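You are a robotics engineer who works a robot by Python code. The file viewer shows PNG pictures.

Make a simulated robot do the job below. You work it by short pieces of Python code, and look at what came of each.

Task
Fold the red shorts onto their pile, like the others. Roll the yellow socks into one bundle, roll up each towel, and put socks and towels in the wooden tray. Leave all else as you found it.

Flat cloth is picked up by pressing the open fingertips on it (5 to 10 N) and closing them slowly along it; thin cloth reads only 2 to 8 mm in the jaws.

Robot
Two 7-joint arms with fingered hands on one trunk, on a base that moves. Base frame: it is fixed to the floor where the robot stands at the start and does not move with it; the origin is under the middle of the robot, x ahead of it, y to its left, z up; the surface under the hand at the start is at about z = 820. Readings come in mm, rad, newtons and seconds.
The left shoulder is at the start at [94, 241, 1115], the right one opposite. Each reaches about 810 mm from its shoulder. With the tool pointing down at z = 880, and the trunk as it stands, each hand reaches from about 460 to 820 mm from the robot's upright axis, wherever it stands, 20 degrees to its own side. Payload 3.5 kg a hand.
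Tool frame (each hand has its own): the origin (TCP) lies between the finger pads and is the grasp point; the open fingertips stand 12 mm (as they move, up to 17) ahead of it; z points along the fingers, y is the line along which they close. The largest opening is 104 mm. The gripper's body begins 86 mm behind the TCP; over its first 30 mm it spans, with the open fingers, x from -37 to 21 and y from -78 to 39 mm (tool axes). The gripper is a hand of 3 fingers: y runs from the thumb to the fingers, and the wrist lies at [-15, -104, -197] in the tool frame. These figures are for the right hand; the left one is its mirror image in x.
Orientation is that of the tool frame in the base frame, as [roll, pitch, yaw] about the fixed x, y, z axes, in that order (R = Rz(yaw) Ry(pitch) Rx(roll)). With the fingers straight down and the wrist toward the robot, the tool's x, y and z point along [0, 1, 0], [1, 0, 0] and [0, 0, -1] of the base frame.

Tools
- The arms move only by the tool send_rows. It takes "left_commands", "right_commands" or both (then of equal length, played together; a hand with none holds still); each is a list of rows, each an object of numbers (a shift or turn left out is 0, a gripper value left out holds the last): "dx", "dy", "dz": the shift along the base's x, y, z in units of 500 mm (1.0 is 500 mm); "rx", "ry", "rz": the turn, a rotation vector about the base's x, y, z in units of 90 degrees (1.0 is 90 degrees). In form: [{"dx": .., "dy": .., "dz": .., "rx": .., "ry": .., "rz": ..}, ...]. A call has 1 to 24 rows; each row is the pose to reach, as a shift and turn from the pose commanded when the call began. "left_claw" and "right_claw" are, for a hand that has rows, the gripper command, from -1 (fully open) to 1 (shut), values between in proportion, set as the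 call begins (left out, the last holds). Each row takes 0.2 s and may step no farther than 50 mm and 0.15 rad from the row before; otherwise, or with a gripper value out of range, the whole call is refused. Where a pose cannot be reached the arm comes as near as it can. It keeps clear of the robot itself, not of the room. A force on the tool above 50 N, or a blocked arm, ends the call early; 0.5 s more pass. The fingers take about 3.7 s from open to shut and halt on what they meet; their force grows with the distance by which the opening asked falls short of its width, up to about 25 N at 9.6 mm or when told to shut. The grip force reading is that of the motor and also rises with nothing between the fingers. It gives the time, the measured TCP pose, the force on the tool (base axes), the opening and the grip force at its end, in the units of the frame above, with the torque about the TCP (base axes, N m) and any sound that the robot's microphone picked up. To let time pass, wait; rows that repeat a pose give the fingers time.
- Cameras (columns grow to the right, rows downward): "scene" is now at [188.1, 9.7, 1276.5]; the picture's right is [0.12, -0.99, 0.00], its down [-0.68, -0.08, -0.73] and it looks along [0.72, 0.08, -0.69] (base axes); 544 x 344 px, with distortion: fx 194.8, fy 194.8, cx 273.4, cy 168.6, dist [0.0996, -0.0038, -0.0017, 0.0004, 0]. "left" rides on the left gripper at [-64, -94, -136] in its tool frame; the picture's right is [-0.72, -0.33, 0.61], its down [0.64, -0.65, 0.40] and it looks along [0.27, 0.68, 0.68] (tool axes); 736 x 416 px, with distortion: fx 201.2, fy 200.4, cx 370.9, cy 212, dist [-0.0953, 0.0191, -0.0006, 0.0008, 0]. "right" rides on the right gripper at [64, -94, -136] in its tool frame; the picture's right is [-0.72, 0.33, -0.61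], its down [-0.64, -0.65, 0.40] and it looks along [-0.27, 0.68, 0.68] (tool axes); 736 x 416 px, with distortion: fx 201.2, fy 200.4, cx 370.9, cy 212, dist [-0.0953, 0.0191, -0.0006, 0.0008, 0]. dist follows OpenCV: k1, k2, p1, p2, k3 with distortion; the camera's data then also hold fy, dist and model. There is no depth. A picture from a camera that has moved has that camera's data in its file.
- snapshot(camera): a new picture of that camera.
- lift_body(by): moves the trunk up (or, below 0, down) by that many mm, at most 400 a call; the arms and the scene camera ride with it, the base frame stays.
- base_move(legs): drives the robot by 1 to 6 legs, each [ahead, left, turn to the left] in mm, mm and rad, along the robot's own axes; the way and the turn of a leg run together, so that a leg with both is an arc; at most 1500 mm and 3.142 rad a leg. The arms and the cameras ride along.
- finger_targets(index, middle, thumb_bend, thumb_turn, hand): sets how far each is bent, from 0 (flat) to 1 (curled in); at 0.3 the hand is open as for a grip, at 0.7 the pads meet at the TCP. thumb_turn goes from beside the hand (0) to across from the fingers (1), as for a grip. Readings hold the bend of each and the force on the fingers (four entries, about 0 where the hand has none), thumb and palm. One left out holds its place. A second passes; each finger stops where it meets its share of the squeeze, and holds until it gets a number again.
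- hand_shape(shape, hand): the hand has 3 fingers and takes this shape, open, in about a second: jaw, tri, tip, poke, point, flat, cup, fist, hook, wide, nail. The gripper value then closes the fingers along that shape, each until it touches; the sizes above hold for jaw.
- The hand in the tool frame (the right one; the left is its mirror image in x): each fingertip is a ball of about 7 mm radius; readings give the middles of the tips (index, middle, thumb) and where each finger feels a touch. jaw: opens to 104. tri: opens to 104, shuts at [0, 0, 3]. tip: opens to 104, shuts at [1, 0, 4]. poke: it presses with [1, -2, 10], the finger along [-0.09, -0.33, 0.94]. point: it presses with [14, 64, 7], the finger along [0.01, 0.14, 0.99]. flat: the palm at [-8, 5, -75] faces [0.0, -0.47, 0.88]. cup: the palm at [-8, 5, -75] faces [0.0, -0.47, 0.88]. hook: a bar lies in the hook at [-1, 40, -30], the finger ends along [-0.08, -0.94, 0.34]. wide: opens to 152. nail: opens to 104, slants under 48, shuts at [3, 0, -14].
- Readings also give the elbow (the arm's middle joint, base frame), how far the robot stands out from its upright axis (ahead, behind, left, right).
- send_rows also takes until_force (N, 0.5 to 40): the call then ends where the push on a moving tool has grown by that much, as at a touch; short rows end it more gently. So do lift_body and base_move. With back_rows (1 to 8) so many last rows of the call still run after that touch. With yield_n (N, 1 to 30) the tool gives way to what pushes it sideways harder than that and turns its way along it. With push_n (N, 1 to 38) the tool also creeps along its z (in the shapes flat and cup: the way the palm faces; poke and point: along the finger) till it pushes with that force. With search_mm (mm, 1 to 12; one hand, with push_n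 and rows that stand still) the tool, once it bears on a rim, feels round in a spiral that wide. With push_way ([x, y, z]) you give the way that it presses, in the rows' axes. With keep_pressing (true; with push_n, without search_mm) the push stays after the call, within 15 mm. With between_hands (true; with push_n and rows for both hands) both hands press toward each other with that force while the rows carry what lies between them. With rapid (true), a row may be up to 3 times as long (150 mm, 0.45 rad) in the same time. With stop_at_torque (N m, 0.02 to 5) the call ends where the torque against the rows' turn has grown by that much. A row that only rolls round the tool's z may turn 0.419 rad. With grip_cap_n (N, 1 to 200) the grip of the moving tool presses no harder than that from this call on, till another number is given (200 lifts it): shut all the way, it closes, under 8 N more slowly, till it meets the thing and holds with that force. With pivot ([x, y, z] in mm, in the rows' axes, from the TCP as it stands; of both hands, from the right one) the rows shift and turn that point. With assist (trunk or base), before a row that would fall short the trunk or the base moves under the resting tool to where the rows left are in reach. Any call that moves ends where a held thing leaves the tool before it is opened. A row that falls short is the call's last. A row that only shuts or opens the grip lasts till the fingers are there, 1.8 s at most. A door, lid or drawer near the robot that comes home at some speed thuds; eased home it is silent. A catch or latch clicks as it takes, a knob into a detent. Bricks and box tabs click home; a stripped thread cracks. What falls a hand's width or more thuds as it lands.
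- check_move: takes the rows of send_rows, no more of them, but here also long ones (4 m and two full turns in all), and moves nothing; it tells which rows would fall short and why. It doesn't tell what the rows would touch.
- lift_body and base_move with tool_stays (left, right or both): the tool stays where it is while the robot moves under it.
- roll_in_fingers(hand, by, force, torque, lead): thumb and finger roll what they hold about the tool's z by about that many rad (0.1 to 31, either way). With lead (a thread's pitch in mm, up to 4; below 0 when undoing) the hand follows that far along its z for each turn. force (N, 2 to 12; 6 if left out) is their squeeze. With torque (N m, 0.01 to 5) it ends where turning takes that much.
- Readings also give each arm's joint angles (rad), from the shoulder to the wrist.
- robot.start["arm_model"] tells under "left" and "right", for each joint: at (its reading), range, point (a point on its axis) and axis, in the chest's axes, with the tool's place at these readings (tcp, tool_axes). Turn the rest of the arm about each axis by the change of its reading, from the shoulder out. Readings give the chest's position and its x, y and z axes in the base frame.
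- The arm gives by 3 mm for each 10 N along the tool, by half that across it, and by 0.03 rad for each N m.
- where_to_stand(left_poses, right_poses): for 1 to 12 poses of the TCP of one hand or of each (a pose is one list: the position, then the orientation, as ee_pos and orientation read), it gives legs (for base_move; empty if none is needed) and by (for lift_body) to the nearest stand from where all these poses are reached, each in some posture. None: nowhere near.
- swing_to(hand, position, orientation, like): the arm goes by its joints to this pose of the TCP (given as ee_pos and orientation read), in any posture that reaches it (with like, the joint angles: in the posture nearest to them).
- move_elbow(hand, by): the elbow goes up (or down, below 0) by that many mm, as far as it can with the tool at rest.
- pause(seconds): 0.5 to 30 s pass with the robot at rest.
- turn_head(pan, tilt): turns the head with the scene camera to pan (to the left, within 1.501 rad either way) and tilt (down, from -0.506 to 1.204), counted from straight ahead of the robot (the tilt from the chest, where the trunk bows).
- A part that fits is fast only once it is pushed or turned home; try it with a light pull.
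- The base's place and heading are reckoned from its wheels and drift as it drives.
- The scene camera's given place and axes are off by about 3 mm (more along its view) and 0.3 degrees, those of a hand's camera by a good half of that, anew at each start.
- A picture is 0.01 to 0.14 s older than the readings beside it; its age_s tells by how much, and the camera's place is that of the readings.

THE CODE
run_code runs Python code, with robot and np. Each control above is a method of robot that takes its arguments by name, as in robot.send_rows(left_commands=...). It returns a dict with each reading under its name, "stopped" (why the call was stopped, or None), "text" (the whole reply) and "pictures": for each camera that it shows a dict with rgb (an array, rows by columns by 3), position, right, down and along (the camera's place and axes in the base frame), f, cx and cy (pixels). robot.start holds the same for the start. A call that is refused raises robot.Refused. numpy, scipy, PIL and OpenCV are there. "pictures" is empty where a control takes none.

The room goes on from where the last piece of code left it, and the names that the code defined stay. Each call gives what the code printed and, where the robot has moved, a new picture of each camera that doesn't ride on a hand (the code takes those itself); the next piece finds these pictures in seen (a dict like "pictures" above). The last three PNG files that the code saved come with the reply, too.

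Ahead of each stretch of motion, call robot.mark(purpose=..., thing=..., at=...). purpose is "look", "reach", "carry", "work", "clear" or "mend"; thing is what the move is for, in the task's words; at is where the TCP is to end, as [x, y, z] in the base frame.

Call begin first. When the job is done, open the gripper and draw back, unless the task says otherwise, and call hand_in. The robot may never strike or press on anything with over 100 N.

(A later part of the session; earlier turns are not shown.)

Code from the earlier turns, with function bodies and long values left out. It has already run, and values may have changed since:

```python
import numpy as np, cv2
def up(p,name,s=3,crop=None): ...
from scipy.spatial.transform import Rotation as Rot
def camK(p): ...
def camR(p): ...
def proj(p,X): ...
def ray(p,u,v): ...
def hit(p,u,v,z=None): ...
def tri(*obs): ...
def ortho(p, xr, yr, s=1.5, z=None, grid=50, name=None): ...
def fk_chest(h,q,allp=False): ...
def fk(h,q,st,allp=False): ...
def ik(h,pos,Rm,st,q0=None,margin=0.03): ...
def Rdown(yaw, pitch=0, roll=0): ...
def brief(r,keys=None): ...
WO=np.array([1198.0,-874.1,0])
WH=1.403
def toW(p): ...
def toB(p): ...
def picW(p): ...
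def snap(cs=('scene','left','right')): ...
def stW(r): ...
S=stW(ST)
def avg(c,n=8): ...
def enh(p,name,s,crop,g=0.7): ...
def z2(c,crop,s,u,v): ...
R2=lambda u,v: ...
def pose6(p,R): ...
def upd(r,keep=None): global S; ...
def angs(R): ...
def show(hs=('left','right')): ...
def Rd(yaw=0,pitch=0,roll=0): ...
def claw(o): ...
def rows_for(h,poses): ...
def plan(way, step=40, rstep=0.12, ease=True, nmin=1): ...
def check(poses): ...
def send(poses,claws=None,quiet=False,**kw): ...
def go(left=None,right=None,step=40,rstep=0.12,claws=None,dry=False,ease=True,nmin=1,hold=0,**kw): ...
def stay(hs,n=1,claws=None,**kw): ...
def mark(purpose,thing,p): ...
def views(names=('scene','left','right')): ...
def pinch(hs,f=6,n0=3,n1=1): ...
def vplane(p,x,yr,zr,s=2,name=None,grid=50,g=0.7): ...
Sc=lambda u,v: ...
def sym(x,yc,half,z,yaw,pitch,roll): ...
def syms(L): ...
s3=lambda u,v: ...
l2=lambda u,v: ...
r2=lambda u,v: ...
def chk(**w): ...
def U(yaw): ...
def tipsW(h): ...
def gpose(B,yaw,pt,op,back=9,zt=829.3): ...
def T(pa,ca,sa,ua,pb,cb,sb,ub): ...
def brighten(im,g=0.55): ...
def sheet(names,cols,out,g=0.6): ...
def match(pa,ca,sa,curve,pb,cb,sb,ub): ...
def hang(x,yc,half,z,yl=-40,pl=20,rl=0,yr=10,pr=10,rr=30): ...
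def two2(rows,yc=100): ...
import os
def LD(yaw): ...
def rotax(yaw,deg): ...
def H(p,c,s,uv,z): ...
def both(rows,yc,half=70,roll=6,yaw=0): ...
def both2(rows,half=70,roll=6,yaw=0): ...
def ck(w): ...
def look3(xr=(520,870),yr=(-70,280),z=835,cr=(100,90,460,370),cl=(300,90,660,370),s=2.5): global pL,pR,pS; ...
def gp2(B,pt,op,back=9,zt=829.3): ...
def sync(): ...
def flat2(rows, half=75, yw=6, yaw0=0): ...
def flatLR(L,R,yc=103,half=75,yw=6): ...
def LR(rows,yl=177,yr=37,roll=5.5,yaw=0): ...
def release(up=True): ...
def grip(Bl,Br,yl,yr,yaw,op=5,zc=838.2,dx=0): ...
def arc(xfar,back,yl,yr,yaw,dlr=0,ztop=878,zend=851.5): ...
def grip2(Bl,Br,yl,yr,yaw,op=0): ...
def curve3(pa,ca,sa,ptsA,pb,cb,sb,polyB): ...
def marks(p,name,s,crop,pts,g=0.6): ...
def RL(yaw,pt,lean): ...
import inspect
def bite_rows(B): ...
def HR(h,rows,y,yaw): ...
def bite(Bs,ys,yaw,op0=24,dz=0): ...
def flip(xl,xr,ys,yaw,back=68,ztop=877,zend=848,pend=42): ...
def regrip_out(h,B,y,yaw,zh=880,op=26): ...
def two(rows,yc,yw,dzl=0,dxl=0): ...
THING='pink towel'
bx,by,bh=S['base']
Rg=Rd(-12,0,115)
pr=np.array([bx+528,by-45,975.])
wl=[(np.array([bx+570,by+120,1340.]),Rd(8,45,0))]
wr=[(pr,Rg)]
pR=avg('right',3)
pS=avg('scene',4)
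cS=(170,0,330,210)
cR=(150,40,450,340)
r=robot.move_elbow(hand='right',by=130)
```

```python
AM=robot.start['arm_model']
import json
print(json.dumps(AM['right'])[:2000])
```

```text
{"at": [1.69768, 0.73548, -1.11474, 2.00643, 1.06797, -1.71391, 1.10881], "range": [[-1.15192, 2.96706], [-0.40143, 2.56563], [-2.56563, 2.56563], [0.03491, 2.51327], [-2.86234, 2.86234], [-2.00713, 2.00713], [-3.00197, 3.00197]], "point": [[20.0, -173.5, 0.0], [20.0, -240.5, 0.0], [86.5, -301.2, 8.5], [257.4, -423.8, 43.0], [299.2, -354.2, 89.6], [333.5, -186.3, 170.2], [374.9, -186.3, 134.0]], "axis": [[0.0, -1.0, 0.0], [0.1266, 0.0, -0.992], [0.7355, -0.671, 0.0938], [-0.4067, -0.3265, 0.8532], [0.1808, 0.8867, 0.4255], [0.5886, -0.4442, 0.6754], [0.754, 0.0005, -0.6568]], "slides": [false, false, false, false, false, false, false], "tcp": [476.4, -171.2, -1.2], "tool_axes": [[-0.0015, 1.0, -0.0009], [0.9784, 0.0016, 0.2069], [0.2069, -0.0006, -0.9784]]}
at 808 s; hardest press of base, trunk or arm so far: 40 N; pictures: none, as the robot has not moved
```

```python
from scipy.optimize import least_squares
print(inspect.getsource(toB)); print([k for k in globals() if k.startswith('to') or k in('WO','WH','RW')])
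def chestT():
    A=np.array(S['chest axes']); return np.array(robot_chest()),A.T
import re
def robot_chest():
    m=re.search(r'chest position: (\[.*?\])',S['text']); return json.loads(m.group(1))
Rz=Rot.from_euler('z',WH).as_matrix(); O=np.array([WO[0],WO[1],0.])
def fk(h,q):
    M=AM[h]; R=np.eye(3); t=np.zeros(3); pts=[]
    for i in range(7):
        p=np.array(M['point'][i]); a=np.array(M['axis'][i]); a=a/np.linalg.norm(a)
        pts.append(R@p+t)
        Ri=Rot.from_rotvec(a*(q[i]-M['at'][i])).as_matrix()
        t=t+R@(p-Ri@p); R=R@Ri
    c,C=chestT()
    W=lambda v: Rz.T@(c+C@v-O)
    return W(R@np.array(M['tcp'])+t), Rz.T@C@R@np.array(M['tool_axes']).T, [W(p) for p in pts]
p_,R_,pts=fk('right',S['right_joint angles']); print(p_.round(),S['right_p'].round(),np.abs(R_-S['right_R']).max()); print(np.array(pts).round())
print(Rz.T@(np.array(S['right_elbow'])-O))
```

```text
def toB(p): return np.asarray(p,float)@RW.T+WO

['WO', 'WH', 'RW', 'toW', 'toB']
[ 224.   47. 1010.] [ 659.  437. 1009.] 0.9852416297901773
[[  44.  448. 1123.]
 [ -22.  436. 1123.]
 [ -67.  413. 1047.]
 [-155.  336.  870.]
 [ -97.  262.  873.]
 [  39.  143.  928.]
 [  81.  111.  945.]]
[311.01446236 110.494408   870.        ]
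at 808 s; hardest press of base, trunk or arm so far: 40 N; pictures: none, as the robot has not moved
```

```python
def chestT():
    c=json.loads(re.search(r'chest position: (\[.*?\])',S['text']).group(1)); A=np.array(json.loads(re.search(r'chest axes: (\[\[.*?\]\])',S['text']).group(1)))
    return np.array(c),A.T
CH=chestT()
def fk(h,q):
    M=AM[h]; R=np.eye(3); t=np.zeros(3); pts=[]
    for i in range(7):
        p=np.array(M['point'][i]); a=np.array(M['axis'][i]); a=a/np.linalg.norm(a)
        pts.append(R@p+t)
        Ri=Rot.from_rotvec(a*(q[i]-M['at'][i])).as_matrix()
        t=t+R@(p-Ri@p); R=R@Ri
    c,C=CH
    W=lambda v: Rz.T@(c+C@v-O)
    return W(R@np.array(M['tcp'])+t), Rz.T@C@R@np.array(M['tool_axes']).T, np.array([W(p) for p in pts])
print(S['chest axes'],CH)
for h in('left','right'):
    p_,R_,pts=fk(h,S[h+'_joint angles']); print(p_.round(),S[h+'_p'].round(),np.abs(R_-S[h+'_R']).max()); print(pts.round())
```

```text
[[ 0.97968512  0.01421692 -0.2       ]
 [-0.01450066  0.99992195  0.        ]
 [ 0.20003385  0.00284765  0.9798    ]] (array([ 741.1, -582.6, 1126.5]), array([[ 0.1496, -0.9883,  0.0306],
       [ 0.9683,  0.1527,  0.1977],
       [-0.2   ,  0.    ,  0.9798]]))
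[ 699.  620. 1333.] [ 699.  620. 1333.] 0.0013361640182480566
[[ 228.  673. 1123.]
 [ 227.  740. 1123.]
 [ 295.  786. 1160.]
 [ 461.  871. 1264.]
 [ 484.  798. 1318.]
 [ 485.  626. 1398.]
 [ 540.  628. 1391.]]
[ 659.  437. 1010.] [ 659.  437. 1009.] 0.002019172760653637
[[ 233.  326. 1123.]
 [ 234.  259. 1123.]
 [ 249.  211. 1047.]
 [ 311.  111.  870.]
 [ 393.  156.  873.]
 [ 534.  270.  928.]
 [ 572.  306.  945.]]
at 808 s; hardest press of base, trunk or arm so far: 40 N; pictures: none, as the robot has not moved
```

```python
def ik(h,p,R,q0,w=0.5,ez=None):
    rg=np.array(AM[h]['range']); q0=np.clip(np.array(q0,float),rg[:,0]+1e-3,rg[:,1]-1e-3)
    def f(q):
        pp,RR,pts=fk(h,q)
        e=[pp-p,200*Rot.from_matrix(RR@R.T).as_rotvec(),w*(q-q0)]
        if ez is not None: e.append([0.02*(pts[3,2]-ez)])
        return np.concatenate(e)
    s=least_squares(f,q0,bounds=(rg[:,0],rg[:,1])); pp,RR,pts=fk(h,s.x)
    return s.x,float(np.linalg.norm(s.fun[:6])),pts
def elb(h,way,n=6,pr=True):
    q=np.array(S[h+'_joint angles']); p0,R0=S[h+'_p'],S[h+'_R']; out=[]
    for p1,R1 in way:
        rv=Rot.from_matrix(R1@R0.T).as_rotvec()
        for s in np.linspace(0,1,n+1)[1:]:
            q,e,pts=ik(h,p0+(p1-p0)*s,Rot.from_rotvec(rv*s).as_matrix()@R0,q)
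        out.append((round(e,1),pts[3].round().tolist(),pts[5].round().tolist(),q.round(2).tolist())); p0,R0=p1,R1
    if pr:
        for o in out: print('  ',h,o)
    return out
pR=avg('right',3); pS=avg('scene',4)
cS=(170,0,330,210); cR=(150,40,450,340)
enh(pS,'a.png',5,cS,0.6); enh(pR,'b.png',3.5,cR,0.6)
for R_ in (Rd(-10,0,90),Rd(-10,0,80),Rd(-10,-15,90),Rd(-10,15,80),Rd(0,0,70),Rd(-10,-20,100)):
    print(R_[:,2].round(2),R_[:,1].round(2)); elb('right',[(np.array([680,565,1030.]),R_)])
```

```text
right noise 4.940336059434225
scene noise 2.431493673050616
[ 0.17  0.98 -0.  ] [ 0.98 -0.17  0.  ]
   right (0.0, [471.0, 119.0, 996.0], [543.0, 389.0, 1015.0], [1.26, 0.59, -1.36, 2.05, 2.86, 0.66, -0.18])
[ 0.17  0.97 -0.17] [ 0.98 -0.17  0.  ]
   right (0.0, [509.0, 146.0, 1184.0], [543.0, 389.0, 1049.0], [2.05, 0.48, -2.15, 2.08, 2.86, 0.84, 0.45])
[ 0.17  0.98 -0.  ] [ 0.95 -0.17 -0.26]
   right (0.0, [510.0, 141.0, 1168.0], [543.0, 389.0, 1042.0], [1.99, 0.5, -2.1, 2.08, 2.86, 0.8, 0.71])
[ 0.22  0.96 -0.17] [ 0.95 -0.17  0.26]
   right (0.0, [471.0, 120.0, 995.0], [542.0, 390.0, 1022.0], [1.25, 0.58, -1.34, 2.06, 2.86, 0.69, -0.51])
[ 0.    0.94 -0.34] [1. 0. 0.]
   right (0.0, [496.0, 147.0, 1226.0], [576.0, 374.0, 1083.0], [2.21, 0.47, -2.24, 2.0, 2.86, 0.5, 0.46])
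[0.23 0.96 0.16] [ 0.93 -0.16 -0.34]
   right (0.0, [495.0, 121.0, 1054.0], [534.0, 396.0, 1020.0], [1.52, 0.58, -1.66, 2.07, 2.86, 0.79, 0.44])
at 808 s; hardest press of base, trunk or arm so far: 40 N; pictures: a.png, b.png
```

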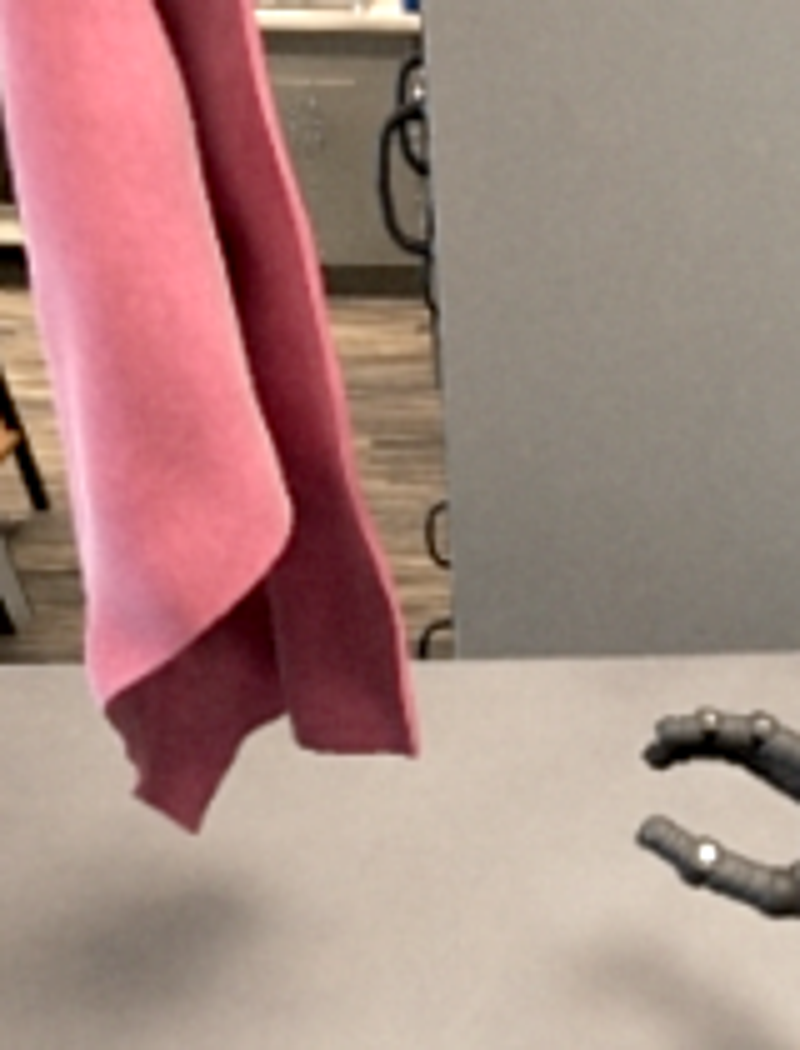

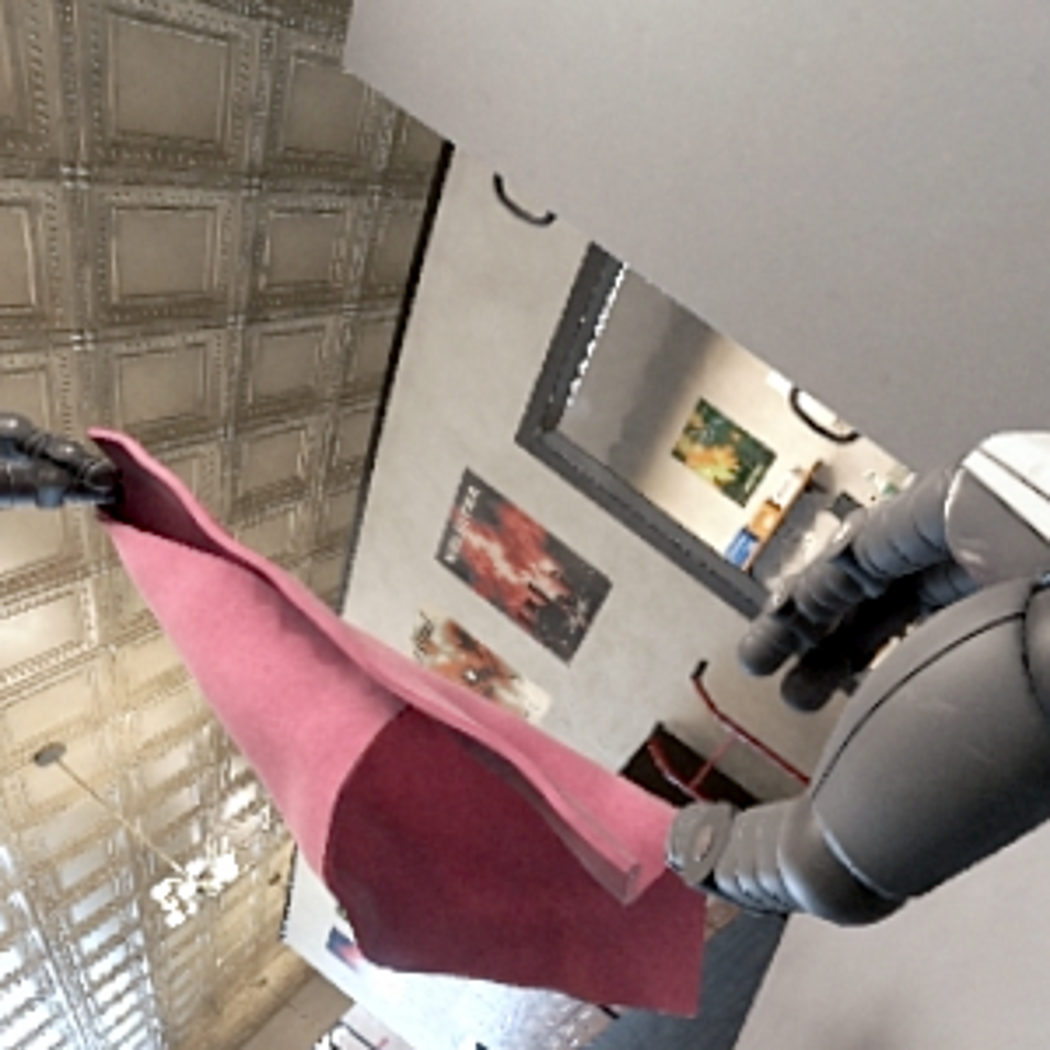

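```python
print('E',T(pS,cS,5,(418,755),pR,cR,3.5,(638,868)))
print('bend',T(pS,cS,5,(298,745),pR,cR,3.5,(625,903)))
curve3(pS,cS,5,[(408,700),(402,620),(375,530)],pR,cR,3.5,[(638,868),(590,830),(540,780),(480,740),(420,700)])
for yw_,pt_,rl in [(10,0,90),(20,0,90),(10,0,80),(20,0,80),(10,10,80),(20,10,90),(10,0,70),(0,15,70),(15,15,70)]:
    R_=Rd(yw_,pt_,rl); print((yw_,pt_,rl),R_[:,2].round(2),R_[:,1].round(2)); elb('right',[(np.array([675,490,1045.]),R_),(np.array([675,560,1030.]),R_)],n=4)
```

```text
E (array([ 681.8,  552.9, 1007.8]), [0.7, 0.7])
bend (array([ 698.7,  612.1, 1000.2]), [0.3, 0.3])
(408, 700) [578. 818.] (array([ 684. ,  555.2, 1037.2]), [0.1, 0.1])
(402, 620) [500. 754.] (array([ 684.8,  554.6, 1076.1]), [0.1, 0.1])
(375, 530) [423. 702.] (array([ 685.4,  561.7, 1114.3]), [0.0, 0.0])
(10, 0, 90) [-0.17  0.98 -0.  ] [0.98 0.17 0.  ]
   right (0.0, [438.0, 54.0, 1033.0], [606.0, 278.0, 1030.0], [1.32, 0.85, -1.3, 1.9, 2.59, -0.08, 0.24])
   right (0.0, [475.0, 101.0, 1029.0], [606.0, 348.0, 1015.0], [1.38, 0.66, -1.43, 1.84, 2.59, 0.08, 0.23])
(20, 0, 90) [-0.34  0.94 -0.  ] [0.94 0.34 0.  ]
   right (0.0, [443.0, 77.0, 1000.0], [644.0, 269.0, 1030.0], [1.17, 0.74, -1.05, 1.73, 2.4, -0.44, 0.36])
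   right (0.0, [471.0, 120.0, 995.0], [644.0, 339.0, 1015.0], [1.23, 0.58, -1.18, 1.67, 2.32, -0.3, 0.4])
(10, 0, 80) [-0.17  0.97 -0.17] [0.98 0.17 0.  ]
   right (0.0, [451.0, 48.0, 1105.0], [606.0, 278.0, 1064.0], [1.7, 0.88, -1.68, 1.93, 2.78, -0.01, 0.16])
   right (0.0, [490.0, 99.0, 1101.0], [606.0, 348.0, 1049.0], [1.71, 0.67, -1.73, 1.88, 2.79, 0.15, 0.15])
(20, 0, 80) [-0.34  0.93 -0.17] [0.94 0.34 0.  ]
   right (0.0, [455.0, 63.0, 1053.0], [644.0, 269.0, 1064.0], [1.43, 0.81, -1.3, 1.76, 2.37, -0.4, 0.42])
   right (0.0, [488.0, 107.0, 1057.0], [644.0, 339.0, 1049.0], [1.5, 0.63, -1.45, 1.71, 2.3, -0.23, 0.51])
(10, 10, 80) [-0.14  0.98 -0.17] [0.97 0.17 0.17]
   right (0.0, [443.0, 49.0, 1059.0], [605.0, 278.0, 1046.0], [1.45, 0.87, -1.42, 1.93, 2.55, -0.03, 0.12])
   right (0.0, [483.0, 97.0, 1060.0], [605.0, 348.0, 1031.0], [1.52, 0.67, -1.56, 1.87, 2.57, 0.15, 0.11])
(20, 10, 90) [-0.34  0.94 -0.  ] [0.93 0.34 0.17]
   right (0.0, [433.0, 99.0, 960.0], [648.0, 270.0, 1012.0], [1.01, 0.64, -0.83, 1.69, 2.35, -0.53, 0.16])
   right (0.0, [456.0, 142.0, 952.0], [648.0, 340.0, 997.0], [1.05, 0.49, -0.95, 1.63, 2.27, -0.41, 0.18])
(10, 0, 70) [-0.16  0.93 -0.34] [0.98 0.17 0.  ]
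   right (0.0, [456.0, 60.0, 1174.0], [605.0, 284.0, 1098.0], [2.06, 0.82, -2.01, 1.95, 2.86, 0.02, 0.17])
   right (0.0, [495.0, 114.0, 1176.0], [605.0, 354.0, 1083.0], [2.02, 0.6, -2.02, 1.9, 2.86, 0.19, 0.23])
(0, 15, 70) [ 0.09  0.94 -0.33] [0.97 0.   0.26]
   right (0.0, [452.0, 48.0, 1128.0], [560.0, 299.0, 1069.0], [1.84, 0.88, -1.84, 2.13, 2.86, 0.42, -0.16])
   right (0.0, [496.0, 107.0, 1127.0], [560.0, 369.0, 1054.0], [1.82, 0.63, -1.87, 2.05, 2.86, 0.59, -0.12])
(15, 15, 70) [-0.16  0.93 -0.33] [0.93 0.25 0.26]
   right (0.0, [451.0, 50.0, 1091.0], [614.0, 276.0, 1069.0], [1.62, 0.87, -1.56, 1.9, 2.44, -0.08, 0.15])
   right (0.0, [491.0, 100.0, 1105.0], [614.0, 346.0, 1054.0], [1.72, 0.66, -1.73, 1.85, 2.48, 0.11, 0.17])
at 808 s; hardest press of base, trunk or arm so far: 40 N; pictures: none, as the robot has not moved
```

```python
sync()
Rg=Rd(12,0,82)
w=[(np.array([664,455,1040.]),Rd(8,2,88)),(np.array([675,512,1032.]),Rg)]
print(ck(dict(right=w+[(np.array([690,566,1025.]),Rg)])))
elb('right',w)
mark('reach',THING,[690,566,1025])
go(right=w,step=18,rstep=0.1)
print(Rz.T@(np.array(S['right_elbow'])-O),S['right_joint angles'])
pR=avg('right',3); pS=avg('scene',4)
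cS=(210,80,330,190); cR=(270,160,450,340)
enh(pS,'a.png',7,cS,0.6); enh(pR,'b.png',4.3,cR,0.6); sheet(['a.png','b.png'],2,'o2.png',g=1); os.remove('a.png'); os.remove('b.png')
```

```text
every row is in reach
   right (0.0, [410.0, 29.0, 1032.0], [588.0, 245.0, 1028.0], [1.24, 0.96, -1.23, 1.98, 2.54, -0.09, 0.24])
   right (0.0, [462.0, 64.0, 1076.0], [614.0, 297.0, 1044.0], [1.57, 0.81, -1.57, 1.88, 2.55, -0.04, 0.33])
t 810.7 stopped None base [1.3676e+02 4.9793e+02 1.0000e-02] chest [ 211.  499. 1127.] {}
  right [ 674.7  511.8 1032. ] ypr [12.  0. 82.] F [ 3.6 -2.6  0.3] open 40.5 grip 0.1 ff [0.0, 0.0, 0.0, 0.0, 0.0, 0.0]
  >> right joints allow a turn about the tool's z of: [2.793, -2.269]
  >> hardest press of base, trunk or arm so far: 40 N
  >> stops so far: 1
[ 460.90590219   63.87299374 1074.        ] [1.559, 0.806, -1.557, 1.876, 2.459, -0.045, 0.405]
right noise 3.6751813771599777
scene noise 2.435106019151847
at 811 s; hardest press of base, trunk or arm so far: 40 N; pictures: scene, o2.png
```

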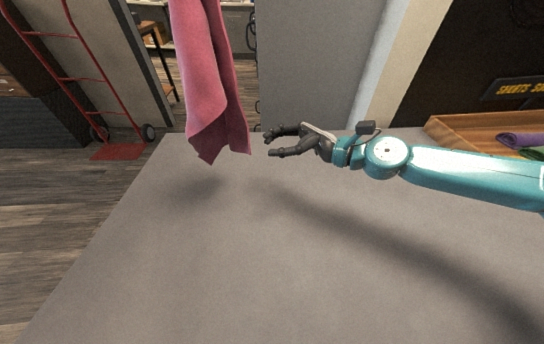

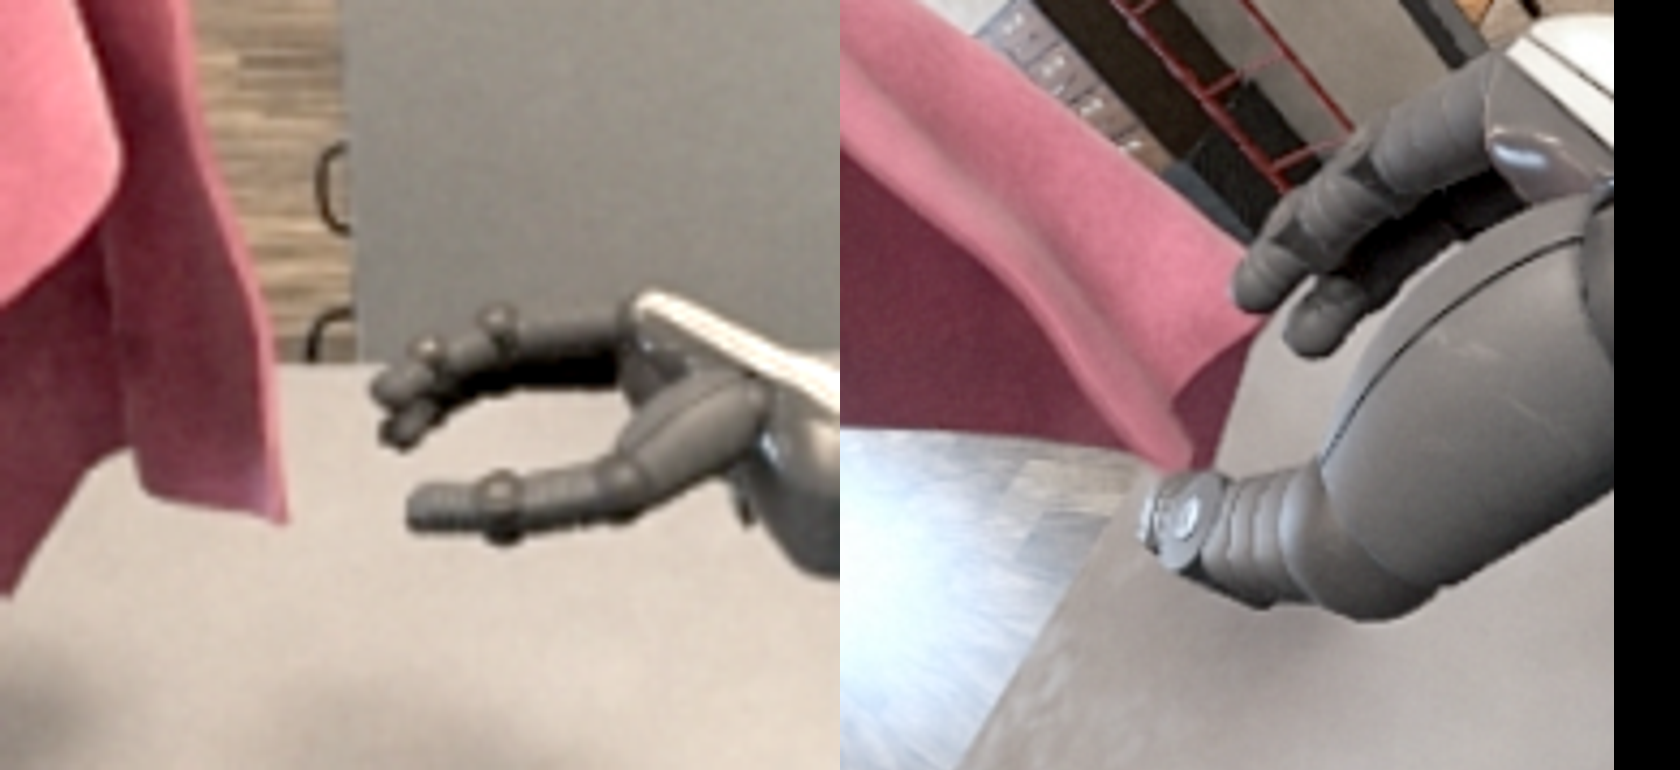

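```python
E,_=T(pS,cS,7,(288,522),pR,cR,4.3,(352,465)); print(E,_)
E=np.array(E)
if np.linalg.norm(E-[682,553,1008])<15:
    tg=E+[9,15,17]
    go(right=[(tg,Rg)],step=14,claws={'right':32},quiet=True)
    go(right=[(tg,Rg)],claws={'right':0},hold=1)
    print(S['right_fingertips'])
    pR=avg('right',3); pS=avg('scene',4)
    enh(pS,'a.png',7,cS,0.6); enh(pR,'b.png',4.3,cR,0.6); sheet(['a.png','b.png'],2,'o2.png',g=1); os.remove('a.png'); os.remove('b.png')
```

```text
[ 671.7  557.7 1006.9] [0.7, 0.7]
t 814.9 stopped None base [1.3676e+02 4.9793e+02 1.0000e-02] chest [ 211.  499. 1127.] {}
  right [ 680.7  572.3 1023.7] ypr [12.  0. 82.] F [ 3.5 -2.7  0.9] open 0.0 grip 25.1 ff [0.0, 0.1, 0.1, 0.0, 0.0, 0.1]
  >> right joints allow a turn about the tool's z of: [2.443, -1.92]
  >> hardest press of base, trunk or arm so far: 40 N
  >> stops so far: 1
[[5.9, 3.6, 5.1], [-8.3, 2.1, 4.1], [2.0, -8.6, 3.7]]
right noise 3.3323164889910815
scene noise 2.587761485408117
at 816 s; hardest press of base, trunk or arm so far: 40 N; pictures: scene, o2.png
```

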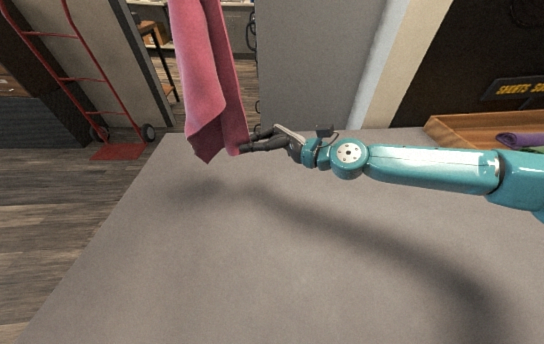

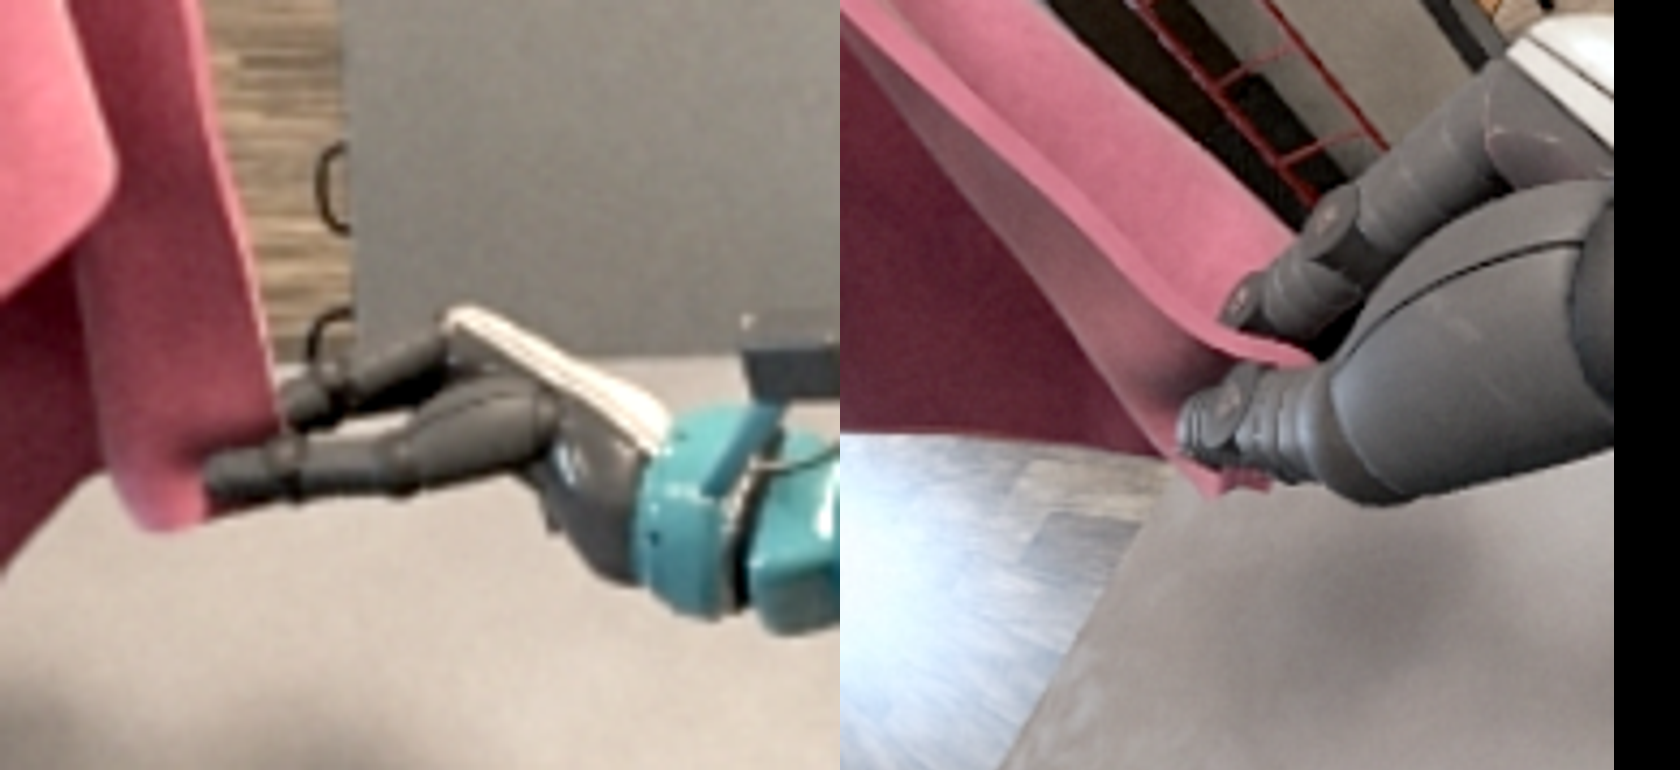

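```python
sync()
wr=[(np.array([670,480,1085.]),Rd(14,10,58)),(np.array([655,400,1190.]),Rd(15,25,25)),(np.array([647,368,1280.]),Rd(22,40,0))]
wl=[(np.array([695,680,1295.]),Rd(-5,42,-5)),(np.array([690,695,1205.]),Rd(-12,38,-12)),(np.array([700,605,1110.]),Rd(-25,35,-15))]
print(ck(dict(left=wl,right=wr)))
elb('right',wr,n=3); elb('left',wl,n=3)
mark('work',THING,wr[-1][0])
go(left=wl,right=wr,step=26,rstep=0.11)
print(S['left_fingertips'],S['right_fingertips'])
pR=avg('right',3); pL=avg('left',3); pS=avg('scene',4)
enh(pS,'a.png',3.5,(140,0,440,260),0.6); enh(pL,'b.png',2,(0,0,736,416),0.7); enh(pR,'c.png',2,(0,0,736,416),0.7)
```

```text
every row is in reach
   right (0.0, [438.0, 65.0, 1236.0], [597.0, 281.0, 1157.0], [2.36, 0.79, -2.19, 1.99, 2.54, -0.0, 0.41])
   right (0.0, [363.0, 32.0, 1276.0], [518.0, 263.0, 1302.0], [2.73, 0.94, -2.04, 2.11, 1.47, -0.61, 1.23])
   right (0.0, [326.0, 38.0, 1308.0], [461.0, 277.0, 1364.0], [2.95, 0.91, -2.01, 2.13, 1.3, -0.82, 1.17])
   left (0.0, [427.0, 950.0, 1209.0], [490.0, 730.0, 1370.0], [2.11, 0.84, -1.05, 2.0, 0.95, -1.4, 1.02])
   left (0.0, [382.0, 999.0, 1150.0], [507.0, 791.0, 1290.0], [1.85, 1.09, -1.03, 2.14, 1.08, -1.04, 0.95])
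   left (0.0, [420.0, 974.0, 1110.0], [553.0, 746.0, 1203.0], [1.65, 0.95, -1.13, 2.11, 0.99, -0.79, 0.91])
t 820.7 stopped None base [1.3676e+02 4.9793e+02 1.0000e-02] chest [ 211.  499. 1127.] {}
  left [ 699.7  605.1 1109.9] ypr [-25.  35. -15.] F [ 0.3 -1.9 -1. ] open 0.0 grip 25.2 ff [0.1, 0.0, 0.0, 0.0, 0.0, 0.1]
  right [ 647.   368.7 1280.7] ypr [22. 40. -0.] F [ 2.  -0.2 -0.3] open 0.0 grip 25.2 ff [0.0, 0.0, 0.1, 0.0, 0.0, 0.0]
  >> left joints allow a turn about the tool's z of: [0.349, -2.269]
  >> right joints allow a turn about the tool's z of: [2.618, -3.491]
  >> hardest press of base, trunk or arm so far: 40 N
  >> stops so far: 1
[[-4.6, -2.5, 2.1], [13.9, 5.1, 5.1], [3.9, 0.9, 2.3]] [[5.9, 3.6, 5.1], [-8.3, 2.1, 4.1], [2.0, -8.6, 3.7]]
right noise 6.561291544732441
left noise 3.2141339186176143
scene noise 2.5756294887140903
at 822 s; hardest press of base, trunk or arm so far: 40 N; pictures: scene, a.png, b.png, c.png
```

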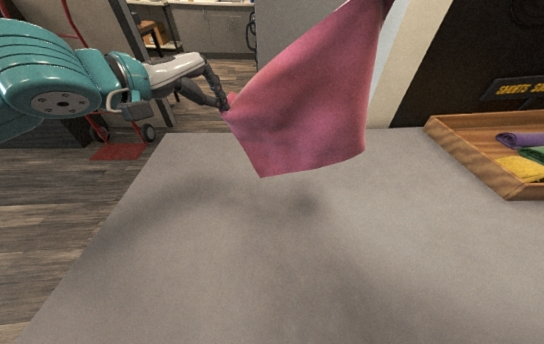

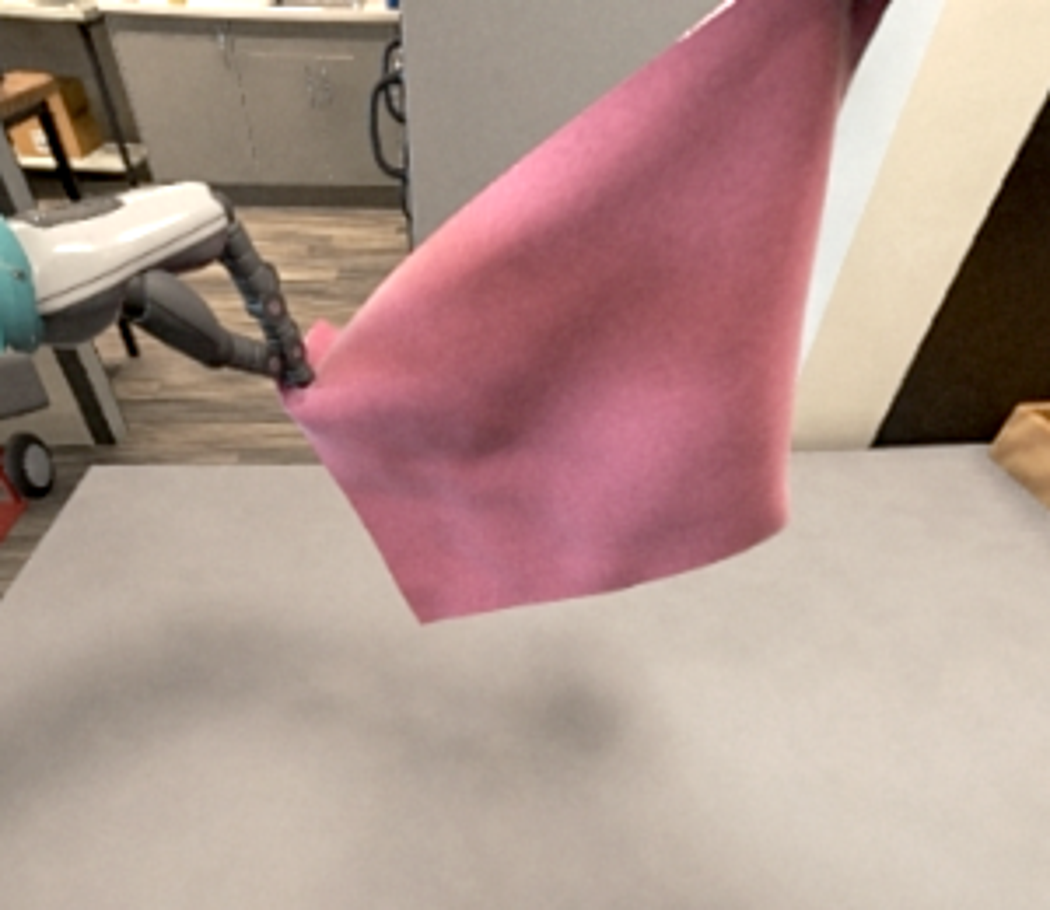

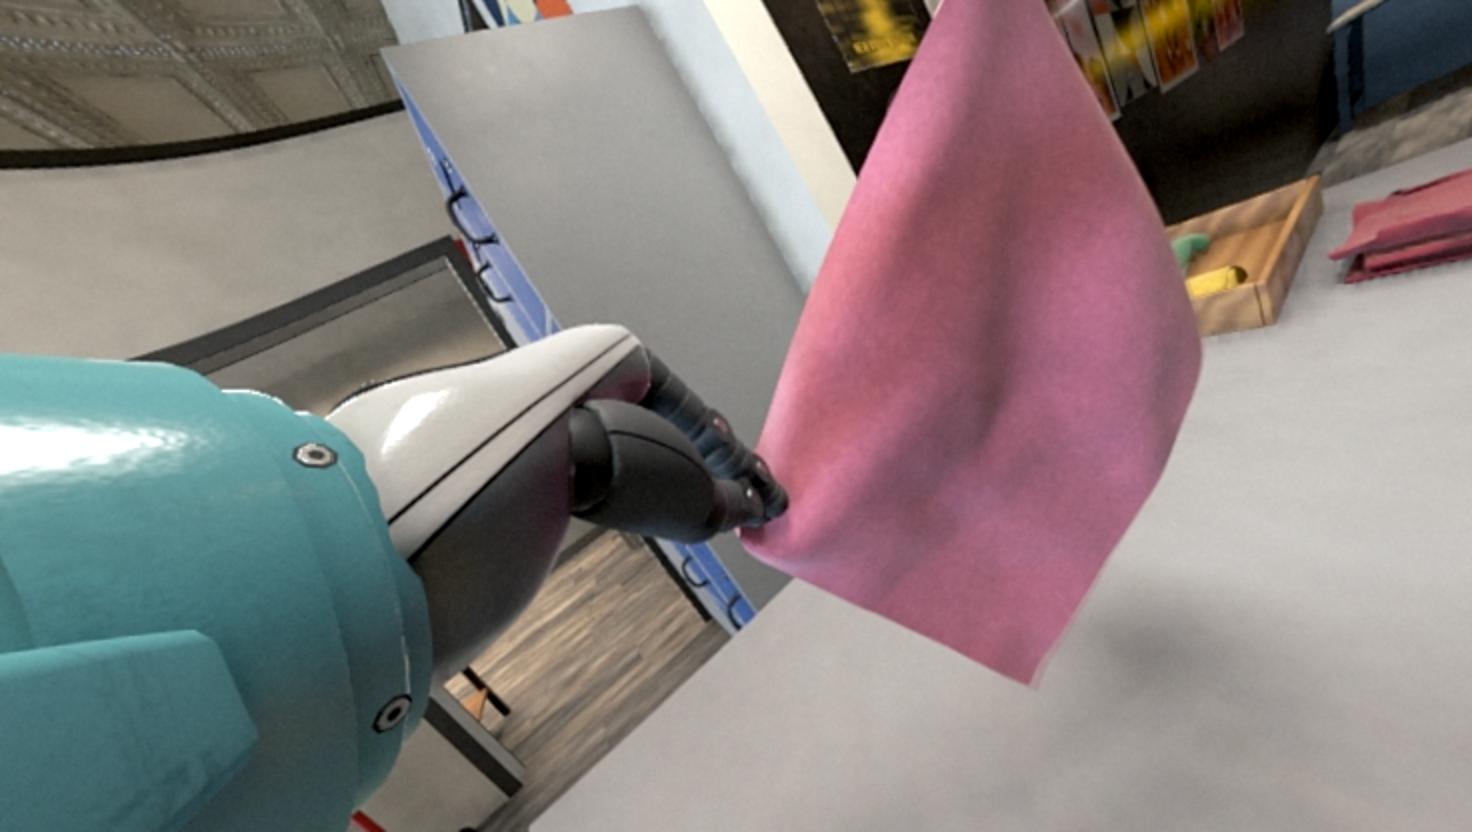

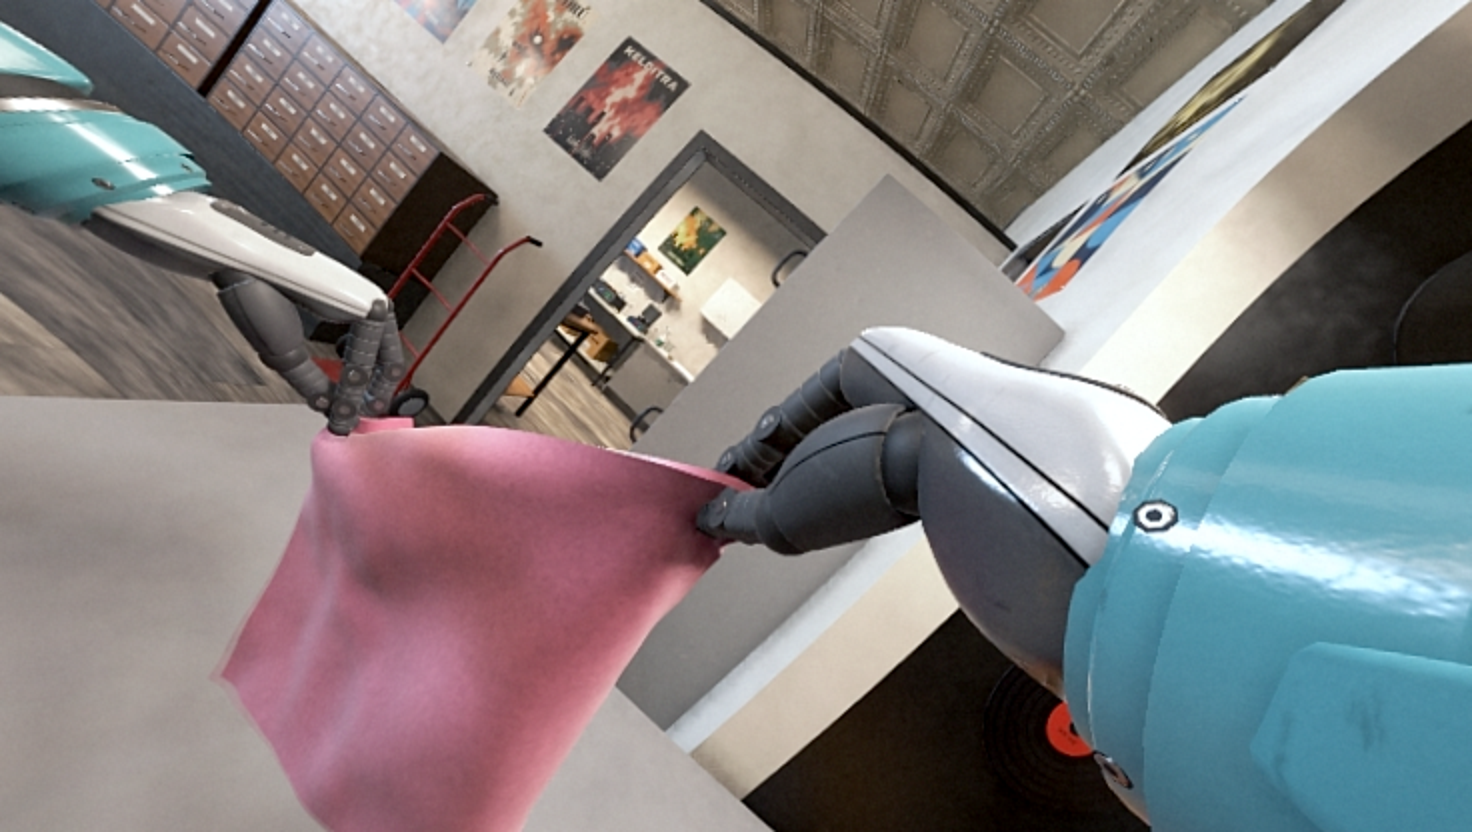

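```python
sync()
wr=[(np.array([690,385,1283.]),Rd(45,38,0)),(np.array([725,405,1285.]),Rd(68,35,0))]
wl=[(np.array([660,570,1070.]),Rd(-32,30,-12)),(np.array([622,485,1030.]),Rd(-40,25,-10))]
print(ck(dict(left=wl,right=wr)))
elb('right',wr,n=3); elb('left',wl,n=3)
```

```text
every row is in reach
   right (0.0, [403.0, 37.0, 1241.0], [557.0, 230.0, 1374.0], [2.38, 0.93, -1.5, 1.78, 1.77, -0.74, 0.29])
   right (0.0, [471.0, 98.0, 1222.0], [665.0, 215.0, 1387.0], [2.14, 0.66, -1.23, 1.23, 2.26, -1.05, -0.48])
   left (0.0, [431.0, 963.0, 1100.0], [532.0, 716.0, 1182.0], [1.61, 0.9, -1.15, 2.21, 0.97, -0.87, 0.91])
   left (0.0, [480.0, 903.0, 1087.0], [519.0, 636.0, 1160.0], [1.6, 0.64, -1.24, 2.21, 0.86, -0.99, 0.99])
at 824 s; hardest press of base, trunk or arm so far: 40 N; pictures: scene
```

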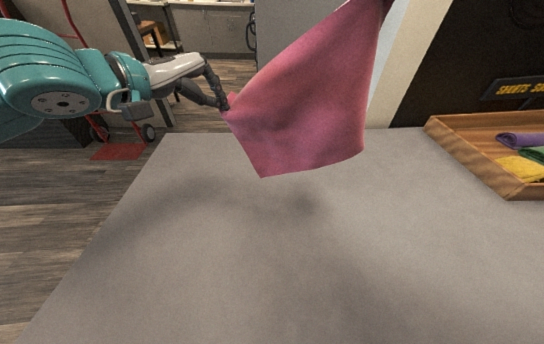

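```python
mark('work',THING,wr[-1][0])
go(left=wl,right=wr,step=24,rstep=0.1)
pR=avg('right',2); pL=avg('left',2); pS=avg('scene',3)
enh(pS,'a.png',3.5,(140,0,440,260),0.6); enh(pL,'b.png',1.6,(0,0,736,416),0.7); enh(pR,'c.png',1.6,(0,0,736,416),0.7)
```

```text
t 826.0 stopped None base [1.3676e+02 4.9793e+02 1.0000e-02] chest [ 211.  499. 1127.] {}
  left [ 621.7  484.7 1030. ] ypr [-40.  25. -10.] F [ 0.4 -1.3  0.4] open 0.0 grip 24.8 ff [0.0, 0.1, 0.1, 0.1, 0.1, 0.0]
  right [ 724.8  405.  1283.9] ypr [68. 35.  0.] F [ 0.1 -0.6 -0.8] open 0.0 grip 24.8 ff [0.0, 0.1, 0.0, 0.1, 0.0, 0.0]
  >> left joints allow a turn about the tool's z of: [3.665, -2.094]
  >> right joints allow a turn about the tool's z of: [2.618, -0.698]
  >> hardest press of base, trunk or arm so far: 40 N
  >> stops so far: 1
right noise 8.711427414297658
left noise 3.142767558528428
scene noise 2.639077106133151
at 827 s; hardest press of base, trunk or arm so far: 40 N; pictures: scene, a.png, b.png, c.png
```

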